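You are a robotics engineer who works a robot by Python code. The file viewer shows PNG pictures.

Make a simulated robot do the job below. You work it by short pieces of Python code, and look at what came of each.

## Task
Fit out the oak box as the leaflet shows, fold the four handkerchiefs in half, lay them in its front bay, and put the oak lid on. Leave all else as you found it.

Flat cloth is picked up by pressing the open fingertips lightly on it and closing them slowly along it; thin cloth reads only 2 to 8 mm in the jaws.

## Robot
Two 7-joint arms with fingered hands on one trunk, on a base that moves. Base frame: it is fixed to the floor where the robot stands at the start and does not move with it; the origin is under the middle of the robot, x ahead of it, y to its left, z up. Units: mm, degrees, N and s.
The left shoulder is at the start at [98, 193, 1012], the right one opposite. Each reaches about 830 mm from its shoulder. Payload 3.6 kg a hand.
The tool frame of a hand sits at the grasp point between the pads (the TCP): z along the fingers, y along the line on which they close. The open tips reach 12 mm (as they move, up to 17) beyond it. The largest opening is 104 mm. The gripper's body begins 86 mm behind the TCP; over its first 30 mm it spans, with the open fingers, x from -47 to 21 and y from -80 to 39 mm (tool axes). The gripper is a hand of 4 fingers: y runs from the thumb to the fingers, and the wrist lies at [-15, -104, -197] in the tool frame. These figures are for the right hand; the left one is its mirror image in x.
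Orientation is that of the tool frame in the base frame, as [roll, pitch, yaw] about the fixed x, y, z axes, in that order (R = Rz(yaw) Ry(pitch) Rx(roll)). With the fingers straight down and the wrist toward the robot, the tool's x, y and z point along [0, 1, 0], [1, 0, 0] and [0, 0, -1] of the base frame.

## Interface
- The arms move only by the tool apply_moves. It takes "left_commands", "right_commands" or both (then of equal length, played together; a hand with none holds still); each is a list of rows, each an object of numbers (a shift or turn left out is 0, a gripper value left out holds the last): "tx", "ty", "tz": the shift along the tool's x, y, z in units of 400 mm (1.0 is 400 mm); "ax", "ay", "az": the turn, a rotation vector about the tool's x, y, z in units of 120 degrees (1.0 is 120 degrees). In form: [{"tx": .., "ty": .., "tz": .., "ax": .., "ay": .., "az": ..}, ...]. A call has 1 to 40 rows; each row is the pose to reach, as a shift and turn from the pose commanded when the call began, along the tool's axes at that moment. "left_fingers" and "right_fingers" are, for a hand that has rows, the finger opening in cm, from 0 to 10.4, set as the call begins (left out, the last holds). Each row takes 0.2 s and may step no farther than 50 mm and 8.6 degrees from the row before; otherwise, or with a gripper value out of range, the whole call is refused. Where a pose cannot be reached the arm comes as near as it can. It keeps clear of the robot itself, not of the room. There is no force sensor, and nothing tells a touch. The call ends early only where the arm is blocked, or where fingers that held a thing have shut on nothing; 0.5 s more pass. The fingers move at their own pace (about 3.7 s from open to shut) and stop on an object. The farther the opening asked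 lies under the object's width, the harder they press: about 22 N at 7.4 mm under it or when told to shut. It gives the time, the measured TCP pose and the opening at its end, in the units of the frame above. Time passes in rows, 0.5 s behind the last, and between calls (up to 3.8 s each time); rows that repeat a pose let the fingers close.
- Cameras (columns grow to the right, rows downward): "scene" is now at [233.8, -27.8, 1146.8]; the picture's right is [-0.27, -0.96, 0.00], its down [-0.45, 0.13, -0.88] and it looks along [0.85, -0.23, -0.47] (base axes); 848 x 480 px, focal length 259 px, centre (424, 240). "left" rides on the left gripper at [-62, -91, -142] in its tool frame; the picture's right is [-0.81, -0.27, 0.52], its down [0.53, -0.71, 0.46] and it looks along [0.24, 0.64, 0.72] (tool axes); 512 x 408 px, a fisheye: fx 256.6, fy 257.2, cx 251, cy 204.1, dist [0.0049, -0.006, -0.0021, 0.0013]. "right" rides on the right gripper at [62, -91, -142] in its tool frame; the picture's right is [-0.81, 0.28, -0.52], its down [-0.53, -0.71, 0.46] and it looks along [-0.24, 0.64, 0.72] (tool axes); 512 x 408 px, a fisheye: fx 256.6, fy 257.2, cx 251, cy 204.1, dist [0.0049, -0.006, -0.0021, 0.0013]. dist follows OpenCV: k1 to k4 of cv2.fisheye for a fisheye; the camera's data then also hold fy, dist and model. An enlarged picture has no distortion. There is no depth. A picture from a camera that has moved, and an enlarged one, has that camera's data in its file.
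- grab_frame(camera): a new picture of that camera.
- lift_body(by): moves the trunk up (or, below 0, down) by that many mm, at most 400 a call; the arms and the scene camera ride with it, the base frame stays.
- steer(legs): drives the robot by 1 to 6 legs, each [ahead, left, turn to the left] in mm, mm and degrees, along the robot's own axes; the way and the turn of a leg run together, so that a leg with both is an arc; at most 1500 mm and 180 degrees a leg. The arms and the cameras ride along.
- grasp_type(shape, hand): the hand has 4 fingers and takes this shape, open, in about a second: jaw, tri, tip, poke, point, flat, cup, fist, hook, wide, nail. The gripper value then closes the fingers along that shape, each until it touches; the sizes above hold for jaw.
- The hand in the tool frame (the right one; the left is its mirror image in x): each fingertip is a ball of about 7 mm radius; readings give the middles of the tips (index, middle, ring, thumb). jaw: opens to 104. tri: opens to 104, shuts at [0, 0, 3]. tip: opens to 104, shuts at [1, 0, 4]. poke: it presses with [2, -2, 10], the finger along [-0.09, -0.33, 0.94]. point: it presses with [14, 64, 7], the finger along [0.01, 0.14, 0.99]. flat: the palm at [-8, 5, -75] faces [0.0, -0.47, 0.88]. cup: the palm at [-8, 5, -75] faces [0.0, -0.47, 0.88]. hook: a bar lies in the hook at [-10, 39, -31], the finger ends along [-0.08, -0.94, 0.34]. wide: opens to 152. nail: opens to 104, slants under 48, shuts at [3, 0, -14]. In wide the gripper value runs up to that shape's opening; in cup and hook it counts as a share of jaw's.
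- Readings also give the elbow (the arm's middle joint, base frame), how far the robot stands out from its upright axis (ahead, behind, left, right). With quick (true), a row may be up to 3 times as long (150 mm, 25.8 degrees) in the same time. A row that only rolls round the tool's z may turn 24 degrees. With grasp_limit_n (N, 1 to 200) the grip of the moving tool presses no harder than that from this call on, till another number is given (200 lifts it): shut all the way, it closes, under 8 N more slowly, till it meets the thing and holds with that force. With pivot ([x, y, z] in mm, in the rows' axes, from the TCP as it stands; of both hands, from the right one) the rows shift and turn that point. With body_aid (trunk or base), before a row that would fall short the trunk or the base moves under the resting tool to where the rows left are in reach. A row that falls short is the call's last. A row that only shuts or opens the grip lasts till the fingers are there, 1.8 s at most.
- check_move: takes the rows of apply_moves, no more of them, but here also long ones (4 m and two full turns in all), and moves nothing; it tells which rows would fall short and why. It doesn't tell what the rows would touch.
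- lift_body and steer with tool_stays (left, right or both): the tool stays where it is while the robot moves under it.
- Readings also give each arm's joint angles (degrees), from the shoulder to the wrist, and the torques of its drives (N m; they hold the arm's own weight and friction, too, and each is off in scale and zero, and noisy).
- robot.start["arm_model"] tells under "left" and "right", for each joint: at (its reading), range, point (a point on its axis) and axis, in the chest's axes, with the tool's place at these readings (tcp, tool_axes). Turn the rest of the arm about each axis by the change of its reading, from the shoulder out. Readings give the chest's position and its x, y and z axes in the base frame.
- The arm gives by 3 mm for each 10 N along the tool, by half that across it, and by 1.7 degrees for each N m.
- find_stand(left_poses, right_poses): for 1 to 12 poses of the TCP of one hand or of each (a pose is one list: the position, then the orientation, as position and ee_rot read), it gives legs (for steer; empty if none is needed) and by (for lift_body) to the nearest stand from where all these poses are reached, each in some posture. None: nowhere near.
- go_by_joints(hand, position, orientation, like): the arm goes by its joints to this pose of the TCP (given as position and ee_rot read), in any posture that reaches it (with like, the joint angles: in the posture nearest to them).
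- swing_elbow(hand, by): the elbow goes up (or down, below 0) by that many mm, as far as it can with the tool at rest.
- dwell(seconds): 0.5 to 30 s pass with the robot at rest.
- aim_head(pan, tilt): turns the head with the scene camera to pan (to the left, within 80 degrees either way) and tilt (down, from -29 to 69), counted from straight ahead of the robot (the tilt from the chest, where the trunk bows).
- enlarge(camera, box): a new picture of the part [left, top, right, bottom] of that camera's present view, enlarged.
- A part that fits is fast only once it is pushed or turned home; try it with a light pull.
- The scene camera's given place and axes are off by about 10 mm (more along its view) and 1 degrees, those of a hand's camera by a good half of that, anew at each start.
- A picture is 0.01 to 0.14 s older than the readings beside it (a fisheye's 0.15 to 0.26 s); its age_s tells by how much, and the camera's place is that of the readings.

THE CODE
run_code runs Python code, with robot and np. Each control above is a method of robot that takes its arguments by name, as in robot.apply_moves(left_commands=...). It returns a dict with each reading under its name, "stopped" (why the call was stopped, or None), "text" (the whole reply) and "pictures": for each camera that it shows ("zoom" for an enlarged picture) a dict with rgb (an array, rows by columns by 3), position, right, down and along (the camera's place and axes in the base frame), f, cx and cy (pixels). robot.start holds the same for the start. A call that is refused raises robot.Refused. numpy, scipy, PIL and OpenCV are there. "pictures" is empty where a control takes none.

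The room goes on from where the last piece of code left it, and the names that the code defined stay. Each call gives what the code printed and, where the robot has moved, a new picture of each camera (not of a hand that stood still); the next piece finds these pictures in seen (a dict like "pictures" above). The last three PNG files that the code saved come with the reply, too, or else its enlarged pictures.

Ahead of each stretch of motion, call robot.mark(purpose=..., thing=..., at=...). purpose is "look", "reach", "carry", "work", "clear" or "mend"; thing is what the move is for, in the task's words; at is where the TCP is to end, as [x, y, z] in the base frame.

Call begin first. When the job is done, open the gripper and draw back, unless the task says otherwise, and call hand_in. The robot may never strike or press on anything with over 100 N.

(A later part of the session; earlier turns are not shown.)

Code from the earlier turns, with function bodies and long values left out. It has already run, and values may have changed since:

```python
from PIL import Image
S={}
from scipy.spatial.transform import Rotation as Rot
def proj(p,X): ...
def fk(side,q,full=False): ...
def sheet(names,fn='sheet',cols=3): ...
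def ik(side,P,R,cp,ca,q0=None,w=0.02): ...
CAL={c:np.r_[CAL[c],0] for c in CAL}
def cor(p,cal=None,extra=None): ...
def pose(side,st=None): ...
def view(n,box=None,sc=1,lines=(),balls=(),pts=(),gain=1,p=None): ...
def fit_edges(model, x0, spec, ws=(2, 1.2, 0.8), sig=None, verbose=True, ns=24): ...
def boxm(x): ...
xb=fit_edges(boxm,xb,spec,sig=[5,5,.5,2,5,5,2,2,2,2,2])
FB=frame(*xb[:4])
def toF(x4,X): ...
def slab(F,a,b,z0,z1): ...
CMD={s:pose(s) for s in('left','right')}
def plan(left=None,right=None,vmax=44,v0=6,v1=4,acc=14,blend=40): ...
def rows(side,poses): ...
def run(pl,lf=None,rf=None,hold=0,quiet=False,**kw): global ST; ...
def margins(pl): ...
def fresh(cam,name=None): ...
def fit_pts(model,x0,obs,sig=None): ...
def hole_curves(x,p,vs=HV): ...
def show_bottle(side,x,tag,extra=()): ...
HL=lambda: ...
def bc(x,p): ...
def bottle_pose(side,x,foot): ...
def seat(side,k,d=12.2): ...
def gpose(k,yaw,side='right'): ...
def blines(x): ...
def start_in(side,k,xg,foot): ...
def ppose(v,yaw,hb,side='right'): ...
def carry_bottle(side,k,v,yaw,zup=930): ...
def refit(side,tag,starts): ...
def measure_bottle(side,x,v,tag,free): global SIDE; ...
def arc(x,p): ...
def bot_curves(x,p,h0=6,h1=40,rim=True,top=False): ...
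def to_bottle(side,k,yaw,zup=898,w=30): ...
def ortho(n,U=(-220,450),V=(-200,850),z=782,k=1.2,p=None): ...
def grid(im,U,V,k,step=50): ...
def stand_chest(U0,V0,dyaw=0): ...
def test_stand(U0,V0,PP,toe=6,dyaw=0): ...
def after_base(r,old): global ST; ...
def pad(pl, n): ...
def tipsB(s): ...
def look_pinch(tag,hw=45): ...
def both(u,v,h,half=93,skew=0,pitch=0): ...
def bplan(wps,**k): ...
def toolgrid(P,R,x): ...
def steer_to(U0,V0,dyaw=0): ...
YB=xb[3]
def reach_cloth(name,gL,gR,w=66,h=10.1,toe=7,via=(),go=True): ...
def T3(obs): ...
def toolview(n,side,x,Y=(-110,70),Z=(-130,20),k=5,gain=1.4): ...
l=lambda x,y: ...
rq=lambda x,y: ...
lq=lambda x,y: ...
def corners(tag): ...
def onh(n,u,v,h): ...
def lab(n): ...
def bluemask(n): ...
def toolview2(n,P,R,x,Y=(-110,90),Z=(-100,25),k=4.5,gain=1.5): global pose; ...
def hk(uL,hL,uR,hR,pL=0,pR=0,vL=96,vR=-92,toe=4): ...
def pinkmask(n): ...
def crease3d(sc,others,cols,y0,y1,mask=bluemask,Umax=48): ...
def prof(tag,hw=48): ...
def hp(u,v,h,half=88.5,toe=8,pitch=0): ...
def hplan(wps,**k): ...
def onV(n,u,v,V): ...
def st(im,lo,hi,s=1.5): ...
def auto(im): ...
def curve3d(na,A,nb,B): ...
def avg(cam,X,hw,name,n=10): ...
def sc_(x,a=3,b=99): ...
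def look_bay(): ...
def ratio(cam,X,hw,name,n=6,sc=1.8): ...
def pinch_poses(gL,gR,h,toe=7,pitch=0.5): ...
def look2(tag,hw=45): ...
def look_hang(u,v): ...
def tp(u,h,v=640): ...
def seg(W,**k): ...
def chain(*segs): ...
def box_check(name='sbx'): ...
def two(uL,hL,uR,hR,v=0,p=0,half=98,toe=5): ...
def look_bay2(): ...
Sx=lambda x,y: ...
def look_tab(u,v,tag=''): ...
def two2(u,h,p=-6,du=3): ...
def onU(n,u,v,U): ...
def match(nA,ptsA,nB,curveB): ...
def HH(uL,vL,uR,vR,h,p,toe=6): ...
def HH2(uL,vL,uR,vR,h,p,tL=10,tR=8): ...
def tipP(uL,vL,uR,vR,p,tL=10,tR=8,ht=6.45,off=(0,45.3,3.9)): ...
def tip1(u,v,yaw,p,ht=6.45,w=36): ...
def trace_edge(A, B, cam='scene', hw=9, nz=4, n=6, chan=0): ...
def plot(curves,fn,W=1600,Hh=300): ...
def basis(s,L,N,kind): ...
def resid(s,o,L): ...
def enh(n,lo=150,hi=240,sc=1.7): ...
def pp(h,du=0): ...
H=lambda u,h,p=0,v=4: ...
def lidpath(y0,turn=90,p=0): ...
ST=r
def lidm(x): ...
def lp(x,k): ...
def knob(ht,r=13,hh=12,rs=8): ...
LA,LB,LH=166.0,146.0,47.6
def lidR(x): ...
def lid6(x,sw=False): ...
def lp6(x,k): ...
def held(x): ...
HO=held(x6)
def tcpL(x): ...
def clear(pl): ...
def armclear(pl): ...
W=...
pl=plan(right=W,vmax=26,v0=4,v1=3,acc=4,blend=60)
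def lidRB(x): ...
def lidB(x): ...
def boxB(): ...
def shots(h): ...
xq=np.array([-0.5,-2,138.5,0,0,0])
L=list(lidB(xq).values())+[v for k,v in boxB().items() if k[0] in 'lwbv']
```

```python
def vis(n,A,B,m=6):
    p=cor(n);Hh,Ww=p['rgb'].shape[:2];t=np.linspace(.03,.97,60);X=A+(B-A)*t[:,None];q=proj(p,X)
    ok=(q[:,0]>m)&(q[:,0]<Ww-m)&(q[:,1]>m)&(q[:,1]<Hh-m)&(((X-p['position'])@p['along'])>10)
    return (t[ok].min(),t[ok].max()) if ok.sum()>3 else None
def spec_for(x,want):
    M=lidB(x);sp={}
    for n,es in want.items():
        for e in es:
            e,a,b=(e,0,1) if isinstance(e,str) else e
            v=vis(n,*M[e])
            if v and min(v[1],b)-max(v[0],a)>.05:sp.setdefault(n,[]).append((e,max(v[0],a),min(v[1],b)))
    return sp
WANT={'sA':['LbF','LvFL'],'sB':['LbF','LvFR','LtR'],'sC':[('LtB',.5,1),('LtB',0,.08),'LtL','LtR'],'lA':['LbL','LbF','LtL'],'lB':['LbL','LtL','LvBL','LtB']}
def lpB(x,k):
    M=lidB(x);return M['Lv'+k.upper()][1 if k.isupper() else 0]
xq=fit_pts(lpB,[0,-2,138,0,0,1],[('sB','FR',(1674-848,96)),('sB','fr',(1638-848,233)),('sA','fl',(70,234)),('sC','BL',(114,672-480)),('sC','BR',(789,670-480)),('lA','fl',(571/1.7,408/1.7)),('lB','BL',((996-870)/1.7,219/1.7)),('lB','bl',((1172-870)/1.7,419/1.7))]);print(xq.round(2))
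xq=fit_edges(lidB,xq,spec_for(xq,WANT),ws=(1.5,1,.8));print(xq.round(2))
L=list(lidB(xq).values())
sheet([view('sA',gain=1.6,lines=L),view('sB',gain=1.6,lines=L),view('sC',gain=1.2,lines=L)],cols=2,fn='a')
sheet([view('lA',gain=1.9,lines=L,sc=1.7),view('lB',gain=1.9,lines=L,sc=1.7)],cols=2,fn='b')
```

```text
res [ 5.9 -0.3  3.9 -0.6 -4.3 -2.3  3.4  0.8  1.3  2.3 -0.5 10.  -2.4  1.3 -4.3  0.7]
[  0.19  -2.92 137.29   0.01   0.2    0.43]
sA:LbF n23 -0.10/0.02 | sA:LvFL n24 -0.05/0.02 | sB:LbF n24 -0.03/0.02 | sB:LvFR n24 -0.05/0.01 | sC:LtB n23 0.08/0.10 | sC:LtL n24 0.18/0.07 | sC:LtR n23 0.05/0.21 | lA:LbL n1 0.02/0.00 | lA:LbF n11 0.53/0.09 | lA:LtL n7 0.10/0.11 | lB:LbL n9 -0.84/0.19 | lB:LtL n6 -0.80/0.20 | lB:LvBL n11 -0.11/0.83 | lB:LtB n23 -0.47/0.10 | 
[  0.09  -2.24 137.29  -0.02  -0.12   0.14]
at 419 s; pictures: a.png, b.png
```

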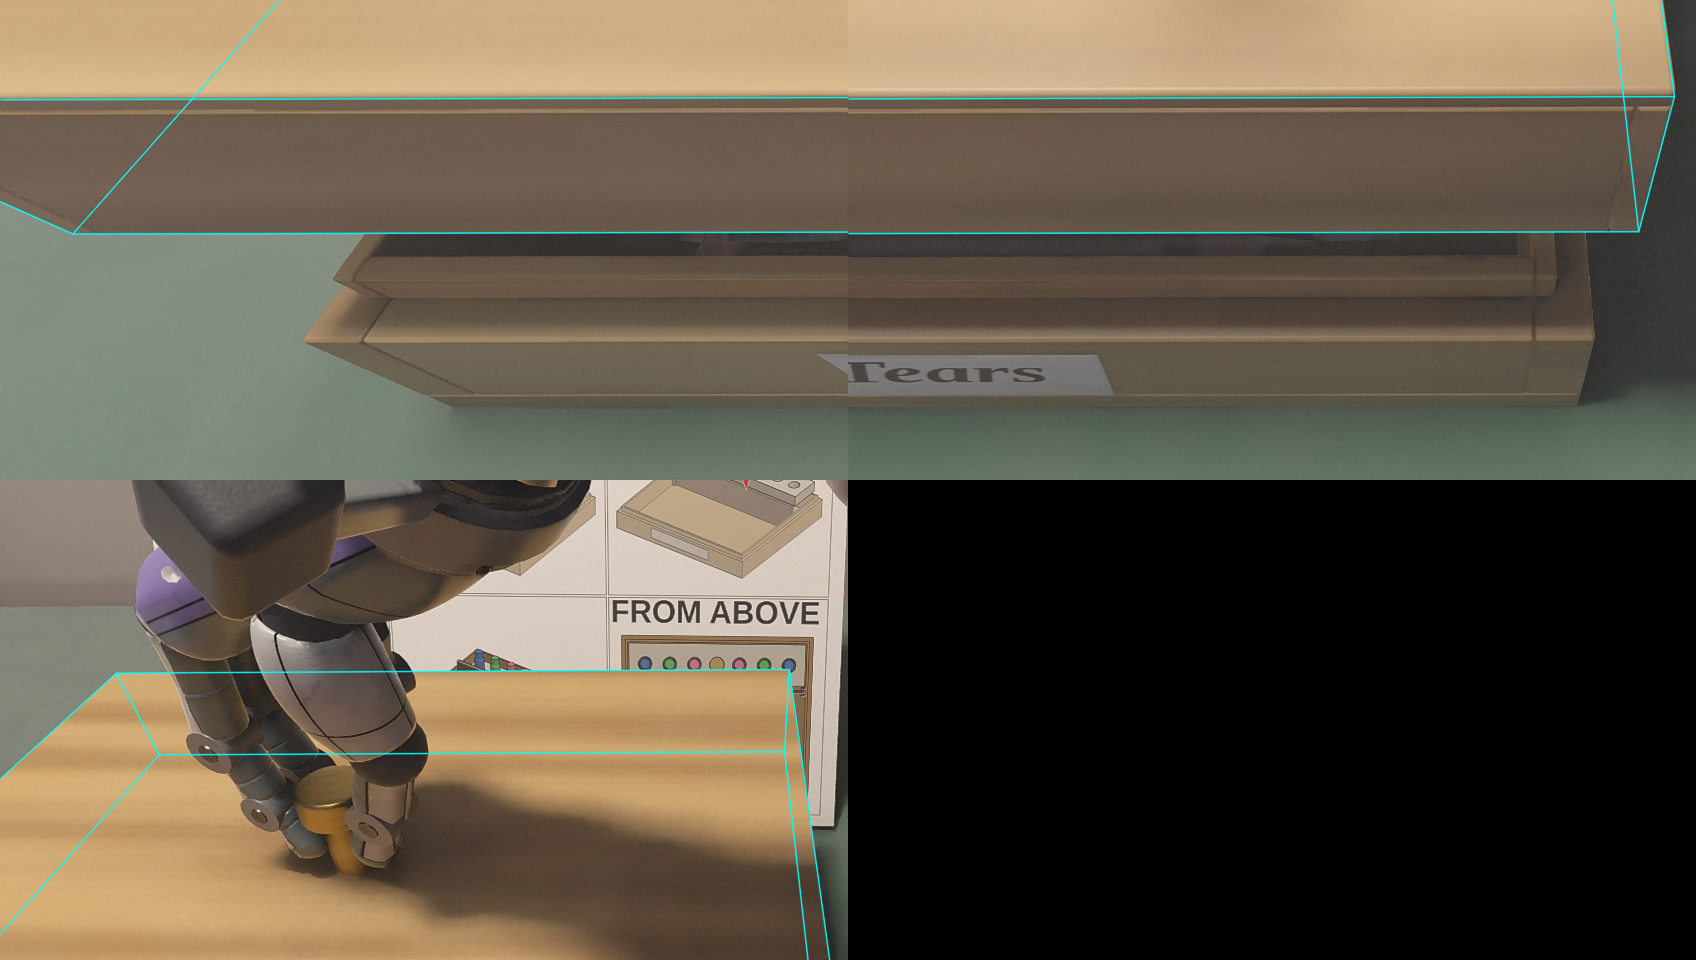

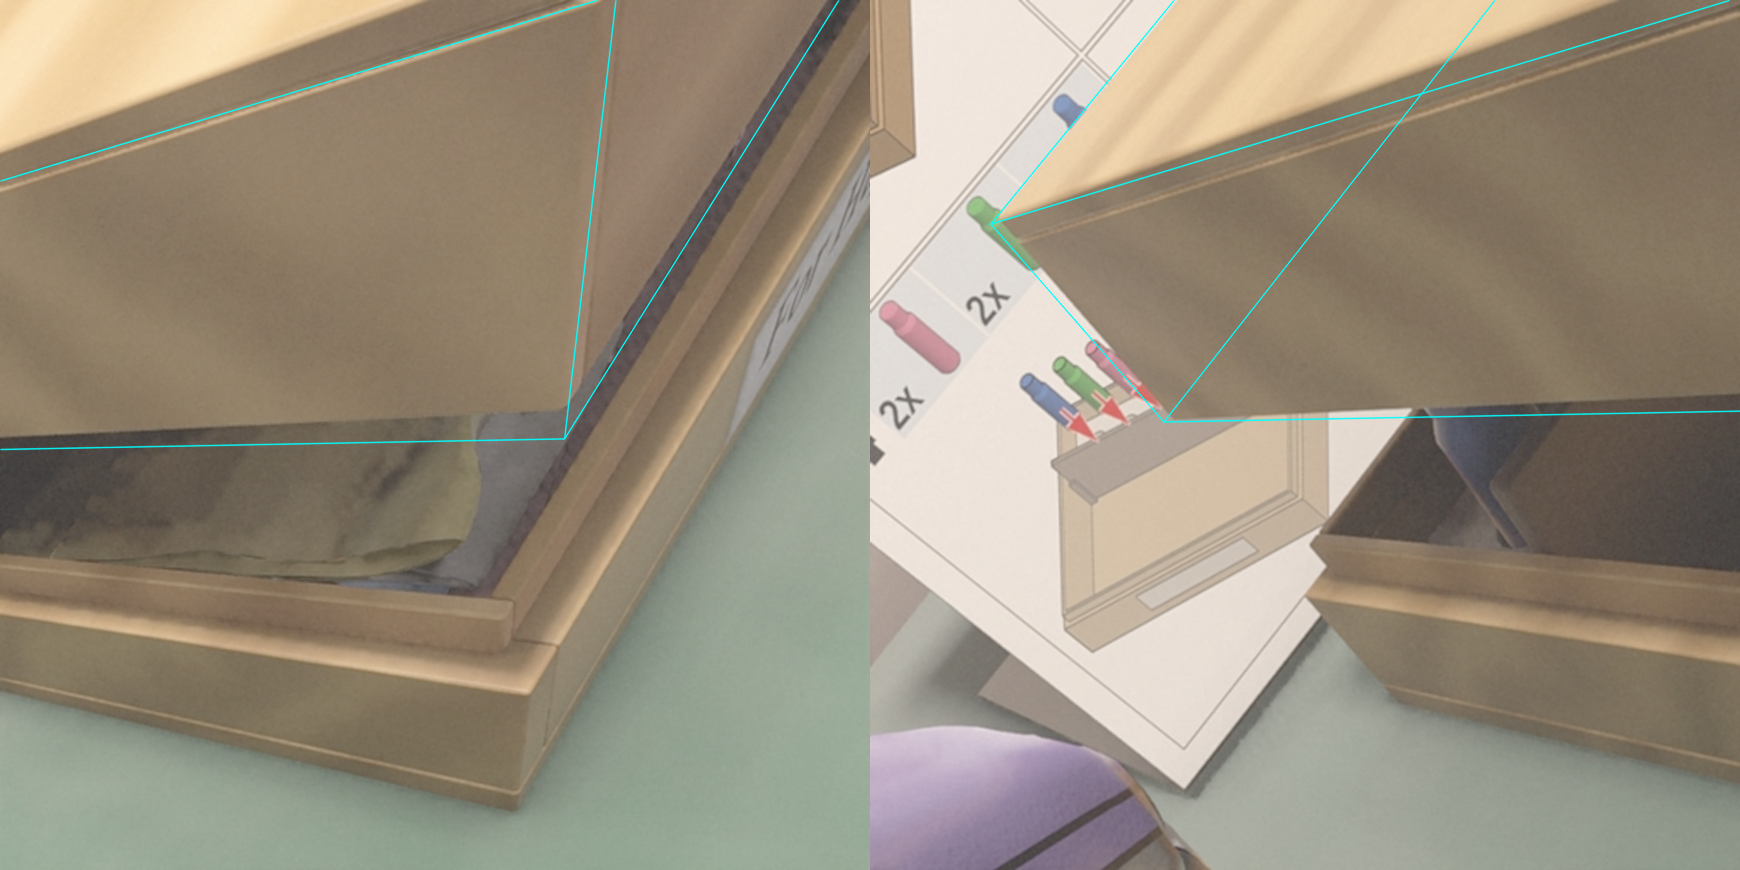

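```python
print({n:S[n].get('age_s') for n in('sA','lA','lB','lc','rc')})
old={n:S[n] for n in('sA','lA')}
p=robot.grab_frame(camera='left');print(p.get('t'),p['text'][:200])
shots(137)
print(np.abs(old['lA']['rgb'].astype(int)-S['lA']['rgb']).mean(),np.abs(old['sA']['rgb'].astype(int)-S['sA']['rgb']).mean())
avg('left',FB(-146,166,75),36,'lF',n=5);avg('scene',FB(-146,166,100),60,'sF',n=5)
L=list(lidB(xq).values())+[v for k,v in boxB().items() if k[0] in 'lwbv']
sheet([view('lF',gain=1.9,sc=1.6),view('lF',gain=1.9,lines=L,sc=1.6)],cols=2,fn='b');Image.fromarray(view('sF',gain=1.7,sc=2,lines=L)).save('a.png')
print(CAL)
```

```text
{'sA': 0.095, 'lA': 0.196, 'lB': 0.196, 'lc': 0.196, 'rc': 0.17}
None taken
2.4757423400878906 1.206650452044025
{'scene': array([-4.31,  2.46,  6.27,  0.04, -0.12,  0.19, -0.  ]), 'left': array([ 0.37, -2.92, 16.19,  0.04,  0.02, -0.02, -0.  ]), 'right': array([-1.66,  0.88, -6.68,  0.06,  0.25,  0.26, -0.  ])}
at 419 s; pictures: b.png, a.png
```

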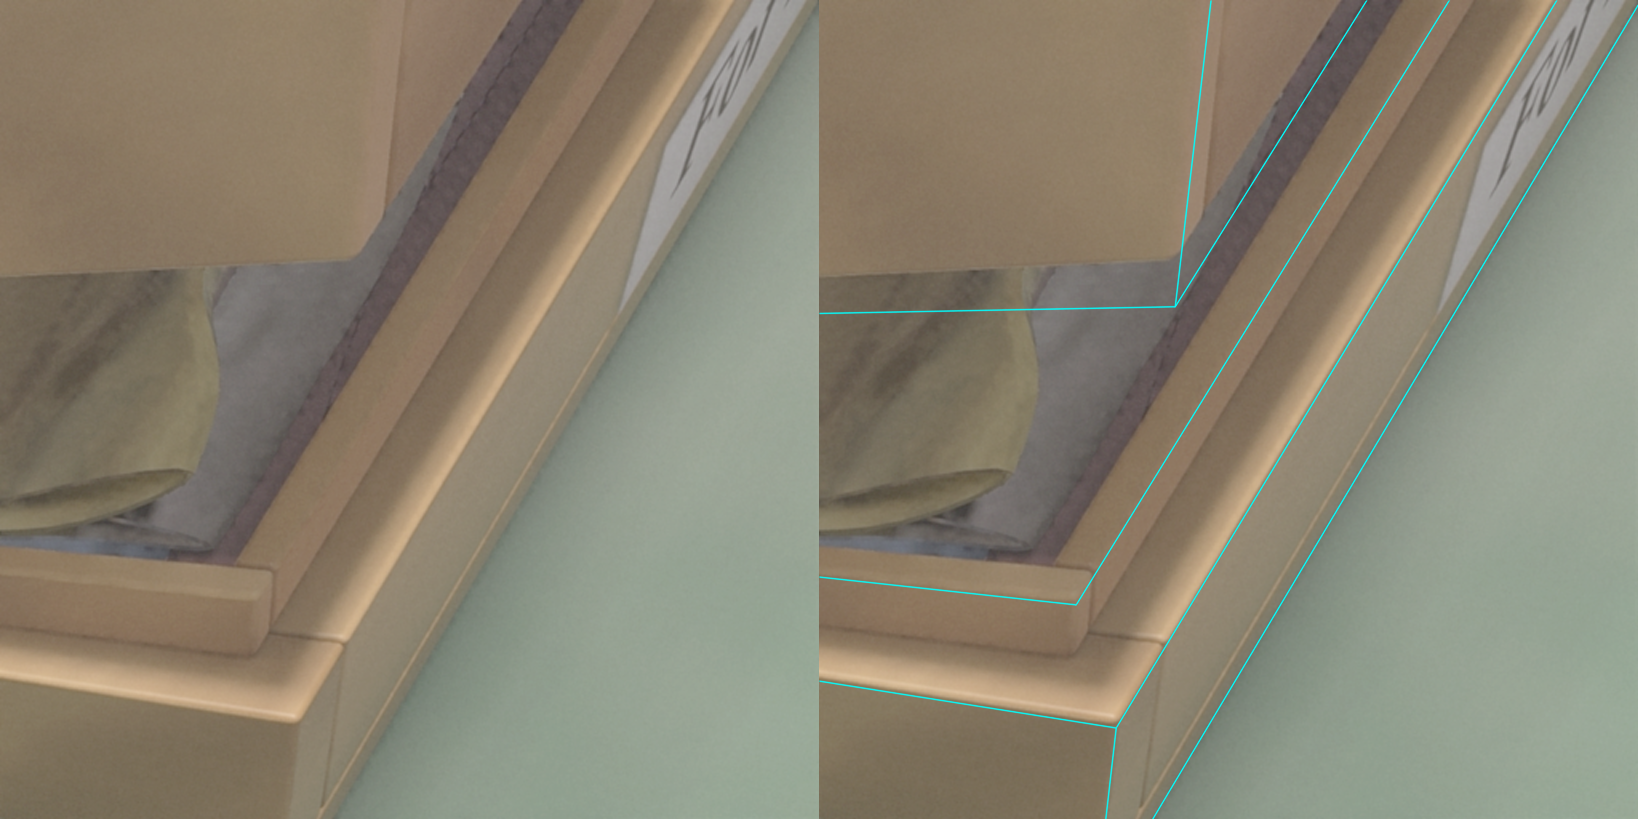

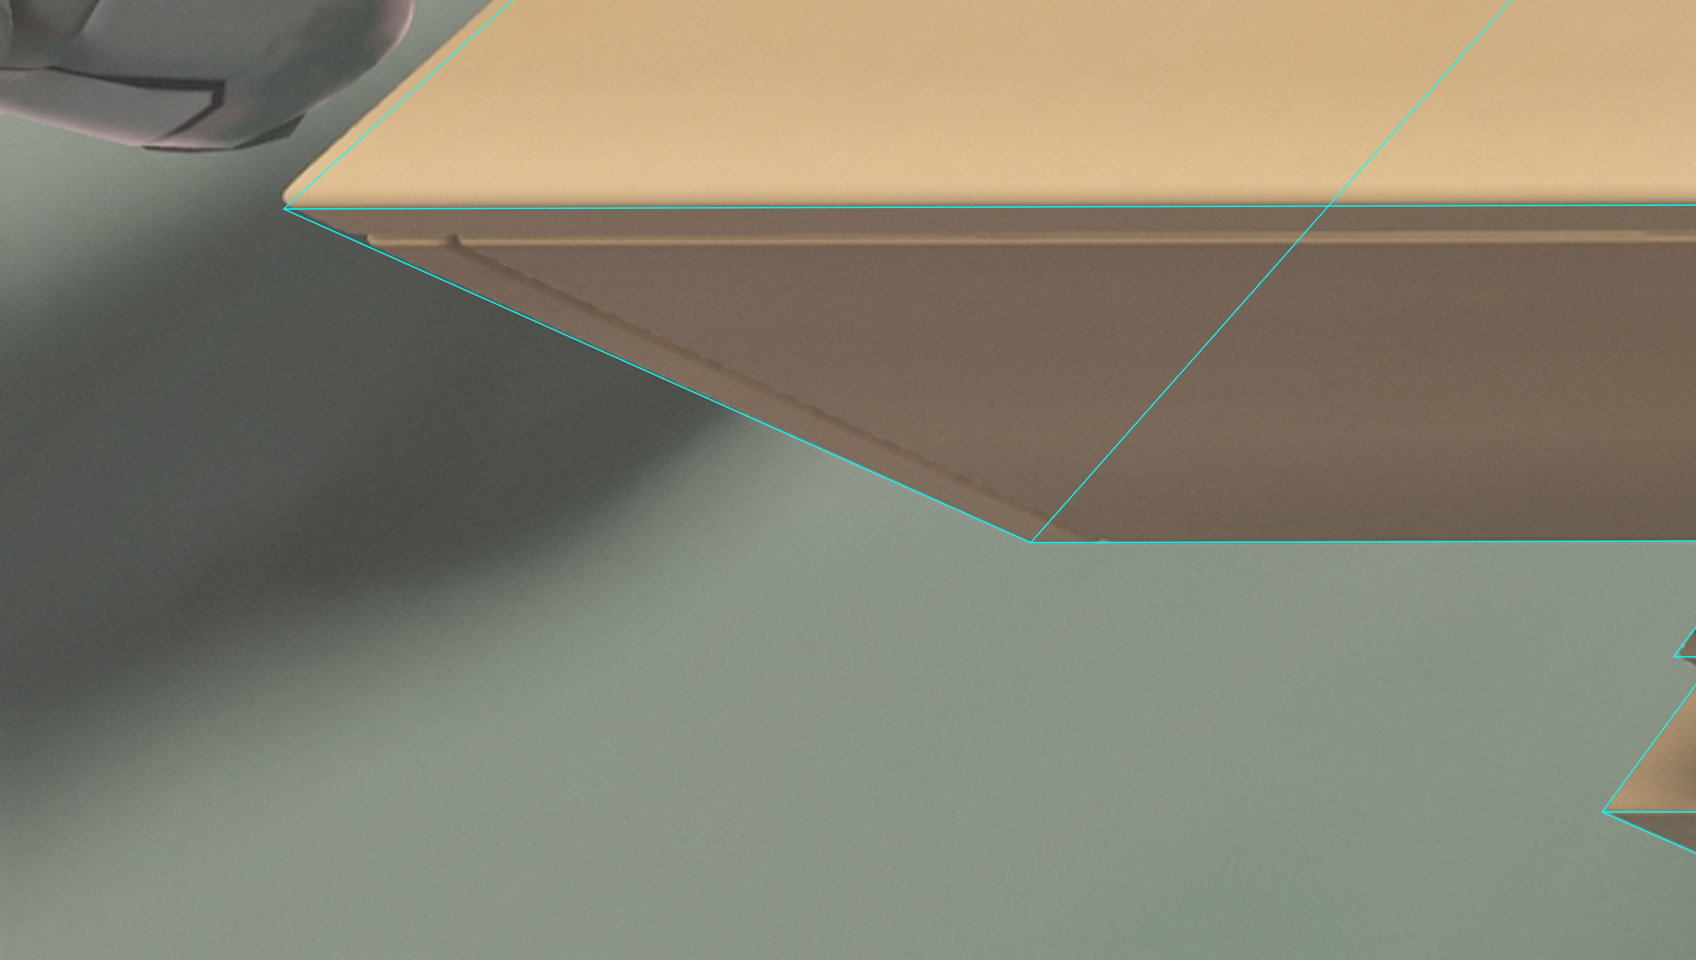

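```python
WANT={'sF':['LbF','LvFL','LtL'],'sB':['LbF','LvFR','LtR'],'sC':[('LtB',.5,1),('LtB',0,.08),'LtL','LtR'],'lF':['LbL','LbF'],'lA':['LbL','LtL'],'lB':['LbL','LtL','LvBL','LtB']}
def lidB9(x):
    R=lidRB(x);o=FB(x[0],x[1],x[2]);F=lambda *a:o+R@np.array(a,float)
    return {'L'+k:v for k,v in slab(F,x[6],x[7],-x[8],0).items()}
x9=np.r_[-1.3,-3.5,139.3,0,0.2,0.7,LB,LA,LH]
for it in range(2):
    x9=fit_edges(lidB9,x9,spec_for(x9,WANT),ws=(3,2,1.2,.8),sig=[20]*6+[3,3,3],verbose=it==1)
print(x9.round(2))
xq=fit_edges(lidB,x9[:6],spec_for(x9,WANT),ws=(2,1.5,1.2));print(xq.round(2))
```

```text
sF:LbF n24 -0.02/0.02 | sF:LvFL n24 -0.11/0.34 | sB:LbF n24 -0.02/0.02 | sB:LvFR n24 -0.00/0.06 | sC:LtB n24 0.02/0.07 | sC:LtL n12 1.44/0.09 | sC:LtR n24 -0.00/0.11 | lF:LbL n23 0.02/0.02 | lA:LbL n23 0.02/0.02 | lA:LtL n24 -0.10/0.04 | lB:LbL n23 -0.12/0.06 | lB:LtL n23 0.30/0.12 | lB:LvBL n24 -0.05/0.05 | lB:LtB n23 0.04/0.11 | 
[  0.35  -3.17 138.96  -0.04  -0.14   0.95 146.53 164.84  48.68]
sF:LvFL n22 -0.24/0.38 | sB:LbF n23 -0.12/0.20 | sB:LvFR n24 -0.13/0.11 | sC:LtB n24 0.10/0.10 | sC:LtL n23 0.29/0.52 | sC:LtR n20 0.66/0.37 | lA:LbL n23 0.09/0.05 | lA:LtL n22 -0.10/0.03 | lB:LbL n24 0.23/0.04 | lB:LtL n23 -0.07/0.05 | lB:LvBL n21 -0.93/0.11 | lB:LtB n23 -0.08/0.16 | 
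[ -0.41  -2.31 140.25  -0.46  -0.35   1.22]
at 419 s; pictures: none, as the robot has not moved
```

```python
def tcpTo(xnow,xdes):
    P,R=CMD['right'];D=lidRB(xdes)@lidRB(xnow).T
    return FB(*xdes[:3])+D@(P-FB(*xnow[:3])),D@R
xn=np.array([0,-2.9,139.2,-0.1,-0.15,0.85])
W=[tcpTo(xn,[0,0,124,0,0,0]),tcpTo(xn,[0,0,104,0,0,0])]
pl=plan(right=W,vmax=8,v0=3,v1=2,acc=2,blend=8);print(len(pl['right']))
robot.mark(purpose="carry", thing="oak lid", at=W[-1][0].tolist())
run(pl,hold=1)
print(ST['right_fingertips'],ST['right_joint torques'])
def shots2(h):
    avg('scene',FB(-146,150,h-40),62,'sF',n=4);avg('scene',FB(-146,-130,h-50),62,'sB',n=4);avg('scene',FB(100,0,h),130,'sC',n=2)
    avg('left',FB(-135,166,h-45),50,'lF',n=5);avg('left',FB(110,166,h-45),45,'lB',n=5);fresh('right','rc')
shots2(104)
xq=np.array([0,0,104,0,0,0.])
L=list(lidB(xq).values())+[v for k,v in boxB().items() if k in('lF','lL','wF','wL','wR','bF','bL','vFL','vFR','vBL')]
sheet([view('sF',gain=1.6,lines=L),view('sB',gain=1.6,lines=L),view('sC',gain=1.2,lines=L)],cols=2,fn='a')
sheet([view('lF',gain=1.9,lines=L,sc=1.7),view('lB',gain=1.9,lines=L,sc=1.7)],cols=2,fn='b')
```

```text
7
right t 420.8 pos [630.1 401.4 900.8] err [-0.09 -0.01 -0.01] rot [174.2, 4.3, 160.6] w 12.2 q [126.4, 16.7, -75.3, 112.4, -112.4, 70.0, -145.6]
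[[8.1, 11.4, 2.4], [-9.3, 10.3, 1.9], [-25.2, -5.0, -66.3], [0.3, -12.6, 2.2]] [15.85, -0.71, 8.46, -1.03, -1.01, -1.25, 0.2]
at 421 s; pictures: scene, right, a.png, b.png
```

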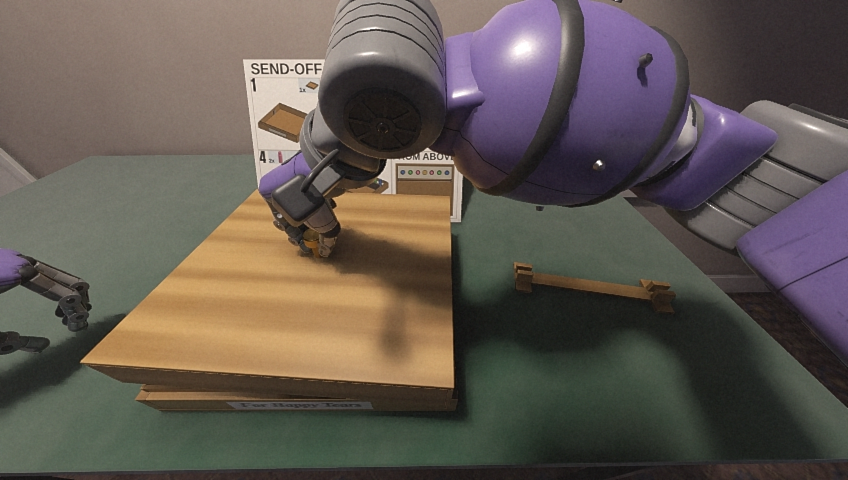

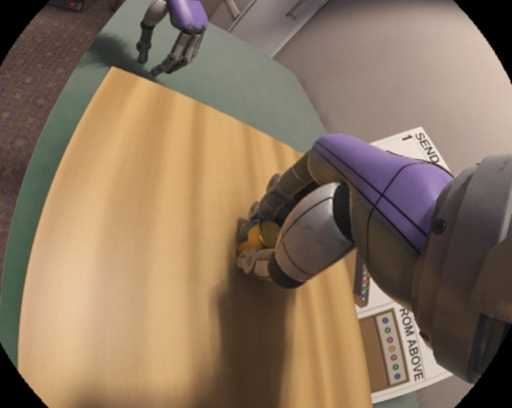

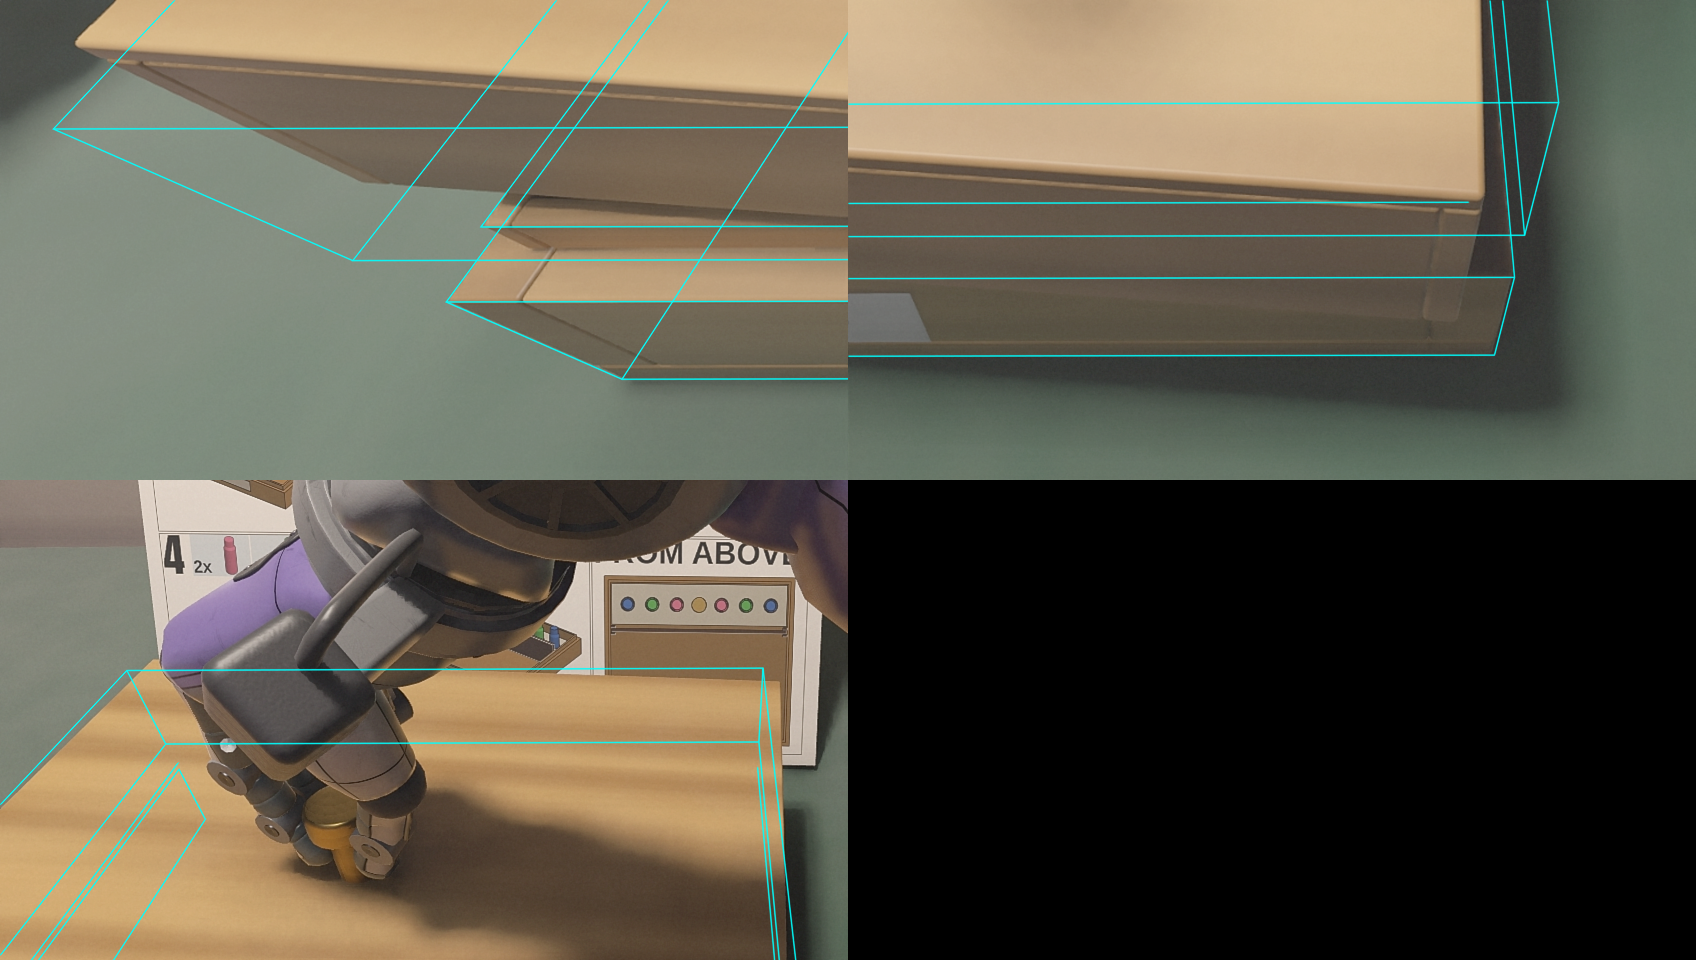

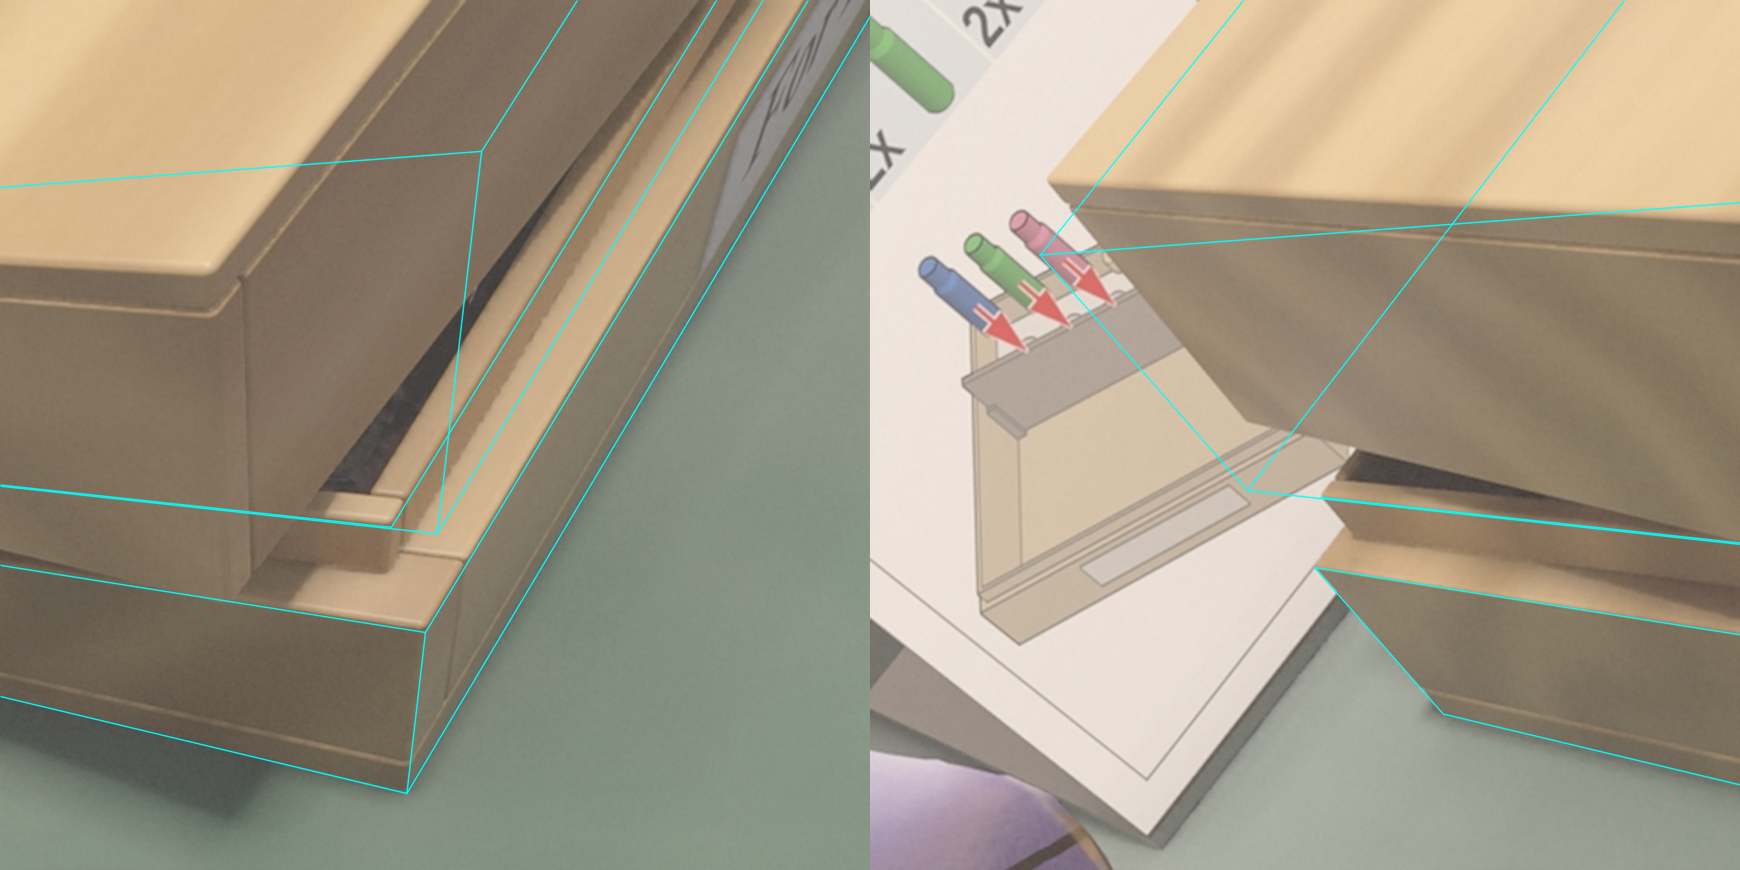

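```python
xq=fit_pts(lpB,[0,0,104,-5,0,-3],[('sF','FL',(75,44)),('sF','fl',(362,181)),('sB','FR',(1484-848,196)),('sB','fr',(1459-848,321)),('sC','BR',(780,681-480)),('lF','FL',(213/1.7,273/1.7)),('lF','fl',(240/1.7,594/1.7)),('lB','BL',((1047-870)/1.7,180/1.7)),('lB','bl',((1248-870)/1.7,421/1.7))]);print(xq.round(2))
WANT={'sF':['LbF','LvFL','LtL','LtF'],'sB':['LtF','LvFR','LtR'],'sC':[('LtB',.62,1),'LtL','LtR'],'lF':['LbL','LbF','LtL','LtF'],'lB':['LbL','LtL','LvBL','LtB']}
x9=fit_edges(lidB9,np.r_[xq,LB,LA,LH],spec_for(xq,WANT),ws=(2,1.2,.8),sig=[20]*6+[3,3,3]);print(x9.round(2))
M=lidB9(x9)
for k in('FL','FR','BL','BR'):print(k,toF(xb,M['Lv'+k][0]).round(1))
```

```text
res [  1.9 -13.    7.5 -15.5 -12.6   4.2  -6.1   1.1   4.9 -11.1  24.7  -2.6  15.5   0.   -3.    9.7  -1.7   4.7]
[ -0.17   0.62 106.7   -4.32  -0.9   -0.67]
sF:LvFL n19 0.15/0.24 | sF:LtF n3 -0.68/0.03 | sB:LtF n24 0.11/0.18 | sB:LvFR n16 0.12/0.20 | sC:LtB n1 0.68/0.00 | sC:LtL n24 -0.03/0.07 | sC:LtR n6 -0.72/0.27 | lF:LbF n18 0.04/0.22 | lF:LtF n23 0.05/0.19 | lB:LbL n23 0.11/0.25 | lB:LtL n23 -0.06/0.29 | lB:LvBL n24 0.02/0.34 | lB:LtB n23 -0.03/0.28 | 
[ -1.63  -0.31 107.41  -4.52  -1.01  -0.85 145.74 166.3   49.27]
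FL [-133.1  176.    53.1]
FR [-159.4 -155.5   58.9]
BL [157.4 153.   57.4]
BR [ 131.2 -178.5   63.3]
at 421 s; pictures: none, as the robot has not moved
```

```python
def fit_scene(x0,v=True):
    W_={'sF':['LbF','LvFL','LtL','LtF'],'sB':['LtF','LvFR','LtR'],'sC':[('LtB',.62,1),'LtL','LtR']}
    return fit_edges(lidB,x0,spec_for(x0,W_),ws=(3,2,1.2,.8),verbose=v)
xs=fit_pts(lpB,[0,0,104,-5,0,-3],[('sF','FL',(75,44)),('sF','fl',(362,181)),('sB','FR',(1484-848,196)),('sB','fr',(1459-848,321)),('sC','BR',(780,681-480))]);print('scene',xs.round(2))
xs=fit_pts(lpB,[0,0,104,-5,0,-3],[('lF','FL',(213/1.7,273/1.7)),('lF','fl',(240/1.7,594/1.7)),('lB','BL',((1047-870)/1.7,180/1.7)),('lB','bl',((1248-870)/1.7,421/1.7))]);print('left',xs.round(2))
r=robot.dwell(seconds=1.0);ST=r
print(r['t'],ST['right_fingertips'],ST['right_width'],pose('right')[0])
shots2(104)
sheet([view('sF',gain=1.6,lines=L),view('sB',gain=1.6,lines=L),view('sC',gain=1.2,lines=L)],cols=2,fn='a')
sheet([view('lF',gain=1.9,lines=L,sc=1.7),view('lB',gain=1.9,lines=L,sc=1.7)],cols=2,fn='b')
```

```text
res [ 0.1 -0.  -0.2  0.2 -0.2  0.2  0.  -0.5  1.1  0.1]
scene [  0.06   0.4  102.79  -3.69  -0.07  -0.  ]
res [ 1.  -0.7 -1.4  0.9 -0.3  2.4  0.4 -2.6]
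left [ -0.4    0.37 107.37  -5.24  -0.89  -0.41]
421.8 [[8.1, 11.4, 2.4], [-9.3, 10.3, 1.9], [-25.2, -5.0, -66.3], [0.3, -12.6, 2.2]] 12.2 [629.9 401.5 900.6]
at 422 s; pictures: scene, a.png, b.png
```

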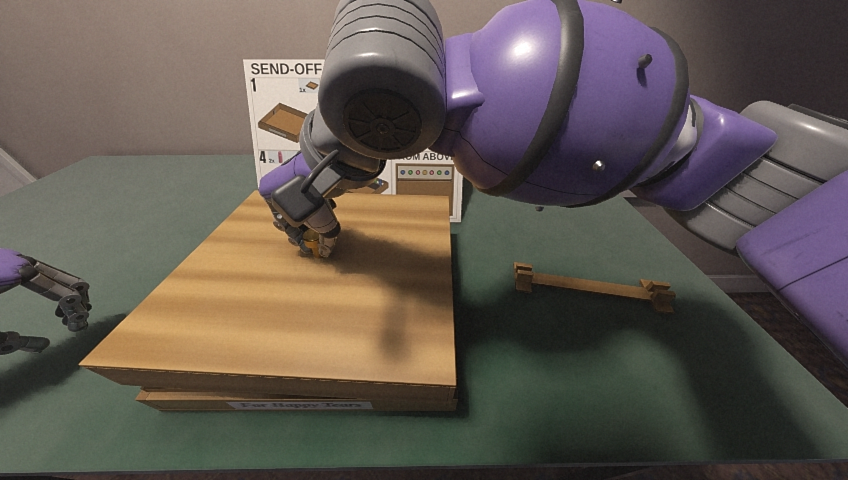

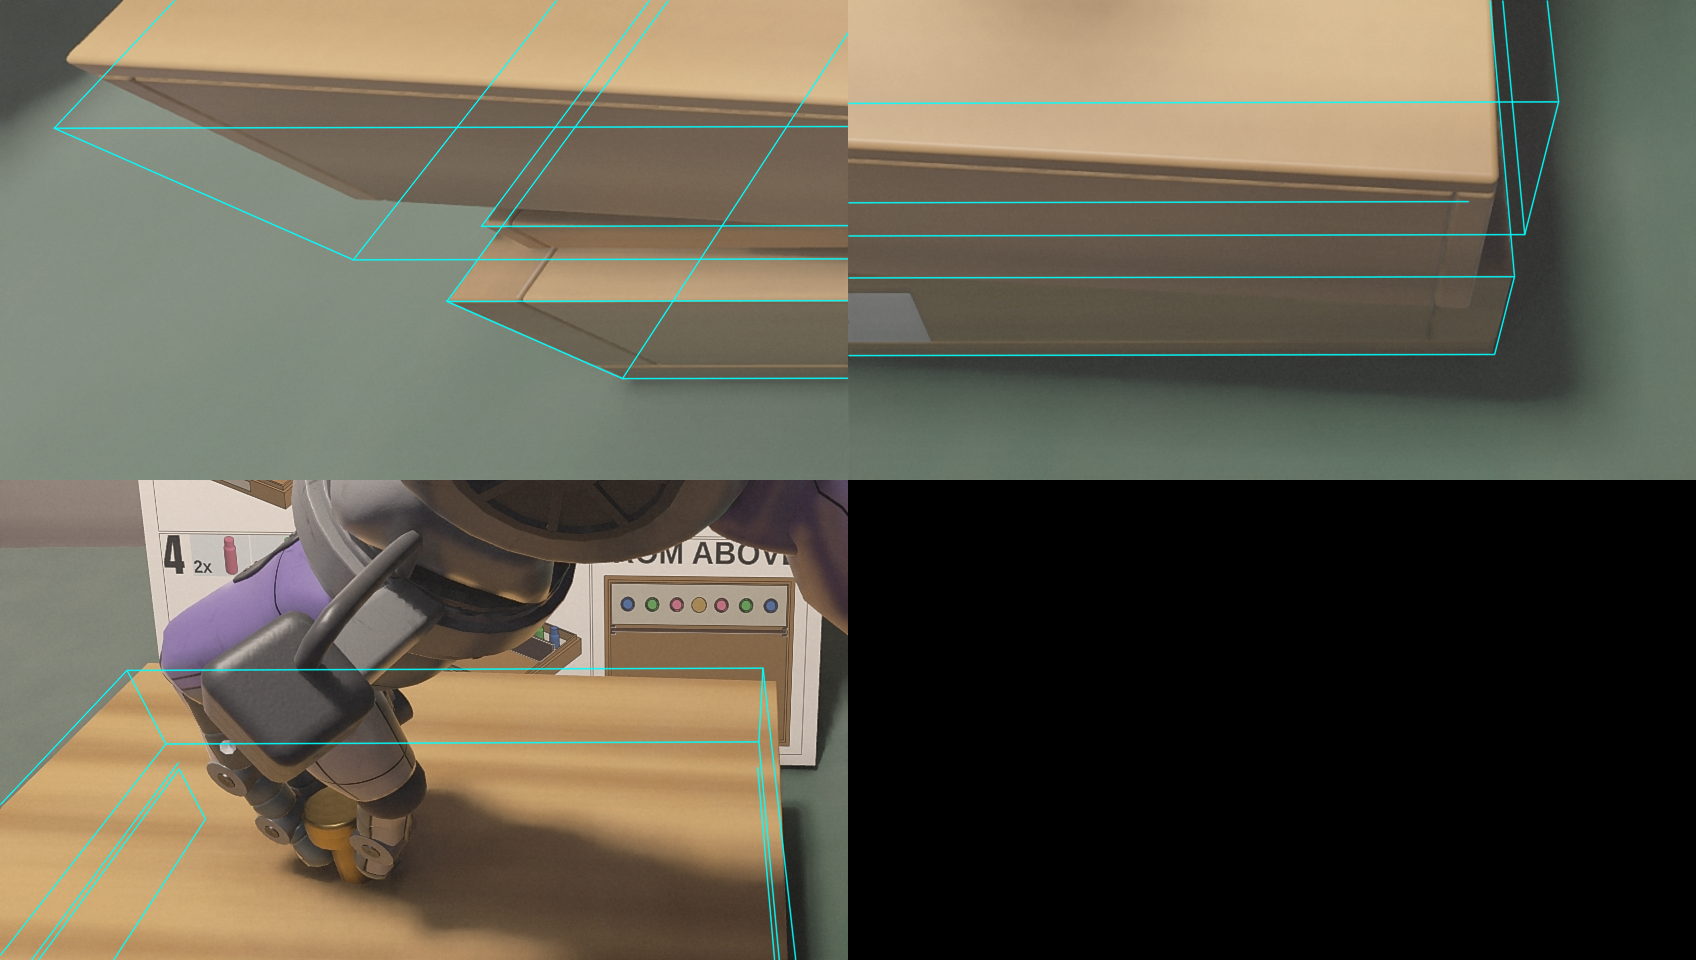

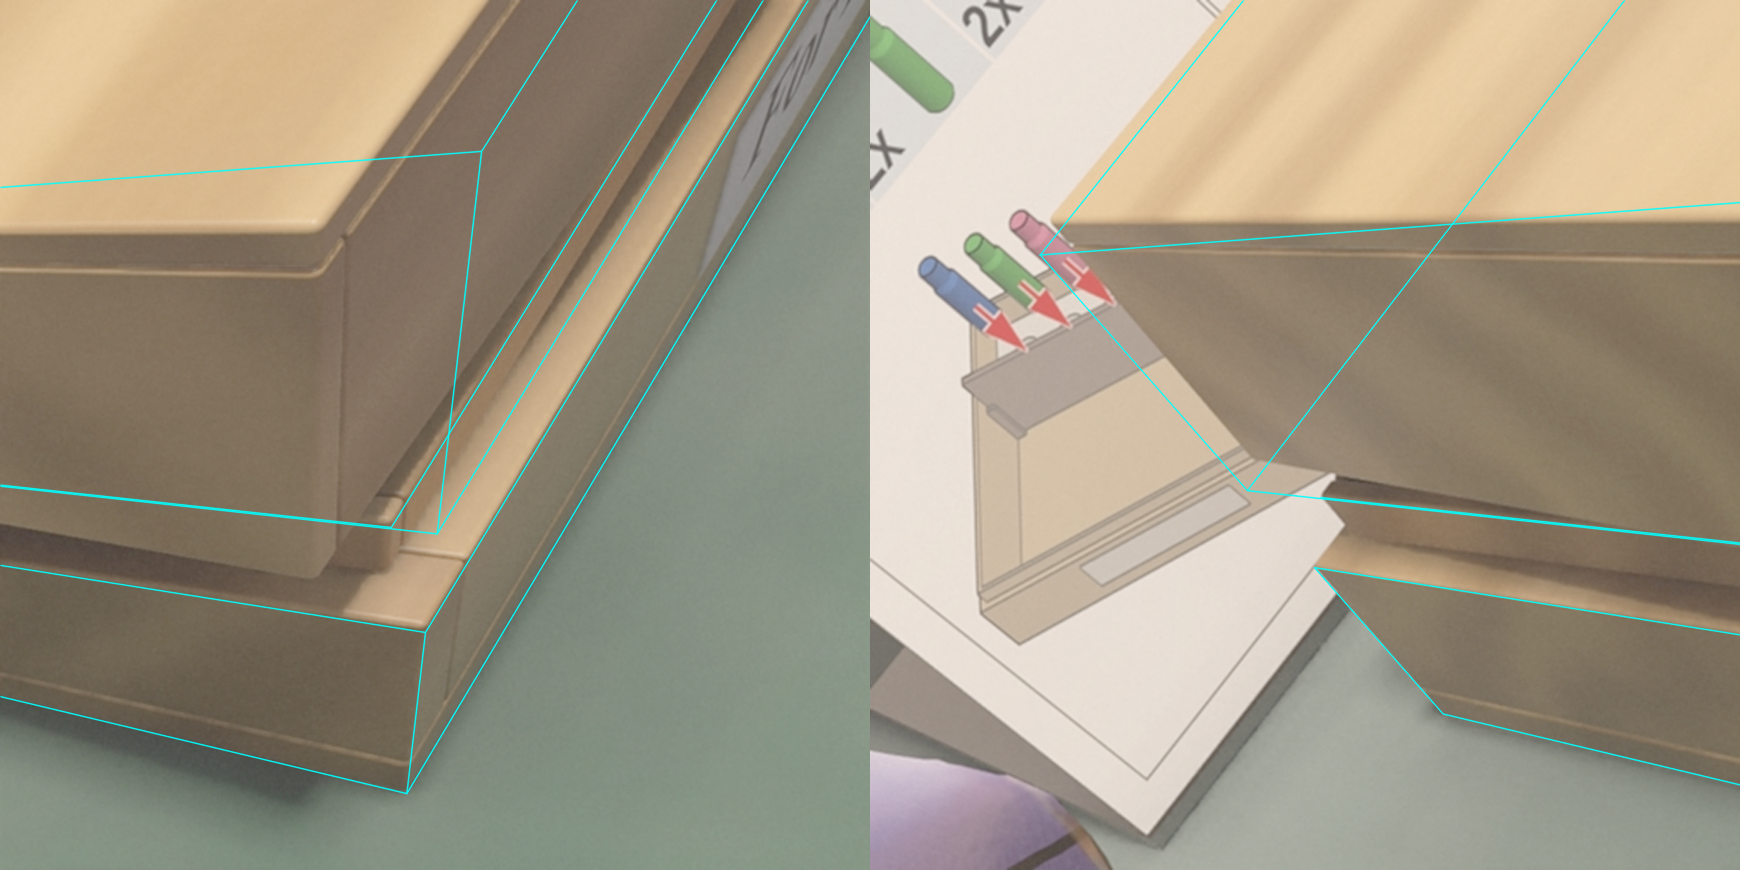

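```python
xs=fit_pts(lpB,[0,0,104,-3,0,0],[('sF','FL',(66,60)),('sF','fl',(357,199)),('sB','FR',(1498-848,180)),('sB','fr',(1470-848,307)),('sC','BR',(776,681-480))]);print('scene',xs.round(2))
xs=fit_scene(xs);print(xs.round(2))
xlf=fit_pts(lpB,[0,0,104,-3,0,0],[('lF','FL',(322/1.7,229/1.7)),('lF','fl',(317/1.7,580/1.7)),('lB','BL',((1050-870)/1.7,220/1.7)),('lB','bl',((1252-870)/1.7,459/1.7))]);print('left',xlf.round(2))
xq=fit_edges(lidB,xs,spec_for(xs,WANT),ws=(2,1.2,.8));print(xq.round(2))
```

```text
res [ 1.1  0.9 -1.5 -0.7 -0.6 -0.1  0.5 -0.1  1.1 -0.2]
scene [ -0.16   0.53 102.45  -2.97   0.02   0.18]
sF:LbF n21 -0.24/0.03 | sF:LvFL n24 -0.09/0.06 | sF:LtF n24 0.05/0.01 | sB:LtF n24 -0.02/0.02 | sB:LvFR n23 0.01/0.02 | sC:LtB n24 0.00/0.05 | sC:LtL n24 0.04/0.05 | sC:LtR n24 -0.04/0.16 | 
[ -0.16   0.55 102.31  -2.87   0.39  -0.11]
res [ 0.1 -0.2 -0.1  0.3  0.4  0.8 -0.5 -0.9]
left [ -0.56   0.26 102.2   -3.11   0.5    0.01]
sF:LbF n21 -0.34/0.01 | sF:LvFL n23 0.05/0.08 | sF:LtF n24 0.07/0.01 | sB:LtF n24 0.19/0.01 | sB:LvFR n23 0.04/0.02 | sC:LtB n24 -0.14/0.05 | sC:LtL n24 -0.06/0.06 | sC:LtR n24 0.07/0.17 | lF:LbL n24 -0.01/0.01 | lF:LbF n16 0.74/0.02 | lF:LtL n24 0.09/0.00 | lB:LbL n24 0.03/0.02 | lB:LtL n24 0.02/0.04 | lB:LvBL n24 -0.62/0.05 | lB:LtB n24 0.27/0.04 | 
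[ -0.24   0.48 102.43  -2.91   0.39  -0.17]
at 422 s; pictures: none, as the robot has not moved
```

```python
P1,R1=tcpTo(xq,[0,0,101.5,0,0,0])
P2,R2=tcpTo(xq,[0,0,99.5,0,0,0])
print(toF(xb,P1),toF(xb,P2),toF(xb,CMD['right'][0]))
pl=plan(right=[(P2,R2)],vmax=3,v0=2,v1=1.5,acc=2)
print(len(pl['right']))
print(margins(pl))
```

```text
[ -2.28  -1.27 118.5 ] [ -2.28  -1.27 116.5 ] [ -2.65  -0.79 119.41]
6
right [25, 25, 24, 23, 22, 22] [ 126.   17.  -75.  111. -110.   69. -150.]
None
at 422 s; pictures: none, as the robot has not moved
```

```python
robot.mark(purpose='carry',thing='oak lid',at=P2.tolist())
run(pl,hold=1)
shots2(99.5)
x0=np.array([0,0,99.5,0,0,0.])
xq2=fit_edges(lidB,x0,spec_for(x0,WANT),ws=(3,2,1.2,.8));print(xq2.round(2))
print(fit_scene(x0).round(2))
print(ST['right_fingertips'],ST['right_joint torques'])
```

```text
right t 423.3 pos [630.2 400.8 897.4] err [-0.43 -0.19 -0.5 ] rot [174.7, 4.4, 163.6] w 12.6 q [125.8, 17.0, -75.3, 111.5, -110.4, 68.8, -149.9]
sF:LbF n16 -0.26/0.02 | sF:LvFL n24 -0.08/0.03 | sF:LtF n24 -0.02/0.01 | sB:LtF n24 -0.07/0.02 | sB:LvFR n24 0.05/0.01 | sC:LtB n24 0.03/0.05 | sC:LtL n23 0.17/0.05 | sC:LtR n24 0.06/0.11 | lF:LbL n18 -0.16/0.01 | lF:LbF n22 0.74/0.07 | lF:LtL n24 0.06/0.01 | lB:LbL n23 -0.21/0.02 | lB:LtL n23 0.03/0.04 | lB:LvBL n1 0.24/0.00 | lB:LtB n23 -0.27/0.04 | 
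[ 0.24 -0.39 99.3   1.33 -0.45 -0.15]
sF:LbF n16 -0.26/0.02 | sF:LvFL n24 -0.06/0.05 | sF:LtF n24 0.05/0.02 | sB:LtF n24 -0.03/0.02 | sB:LvFR n24 -0.00/0.02 | sC:LtB n24 -0.01/0.06 | sC:LtL n23 0.05/0.07 | sC:LtR n24 0.00/0.11 | 
[ 0.27 -0.36 99.24  1.34 -0.43 -0.19]
[[8.1, 11.4, 2.4], [-8.6, 11.3, 2.0], [-25.2, -5.0, -66.3], [0.3, -12.6, 2.2]] [15.86, 0.02, 8.99, -1.2, -0.75, -1.34, 0.12]
at 423 s; pictures: scene, right, 1329_zoom.png, 1330_zoom.png, 1331_zoom.png
```

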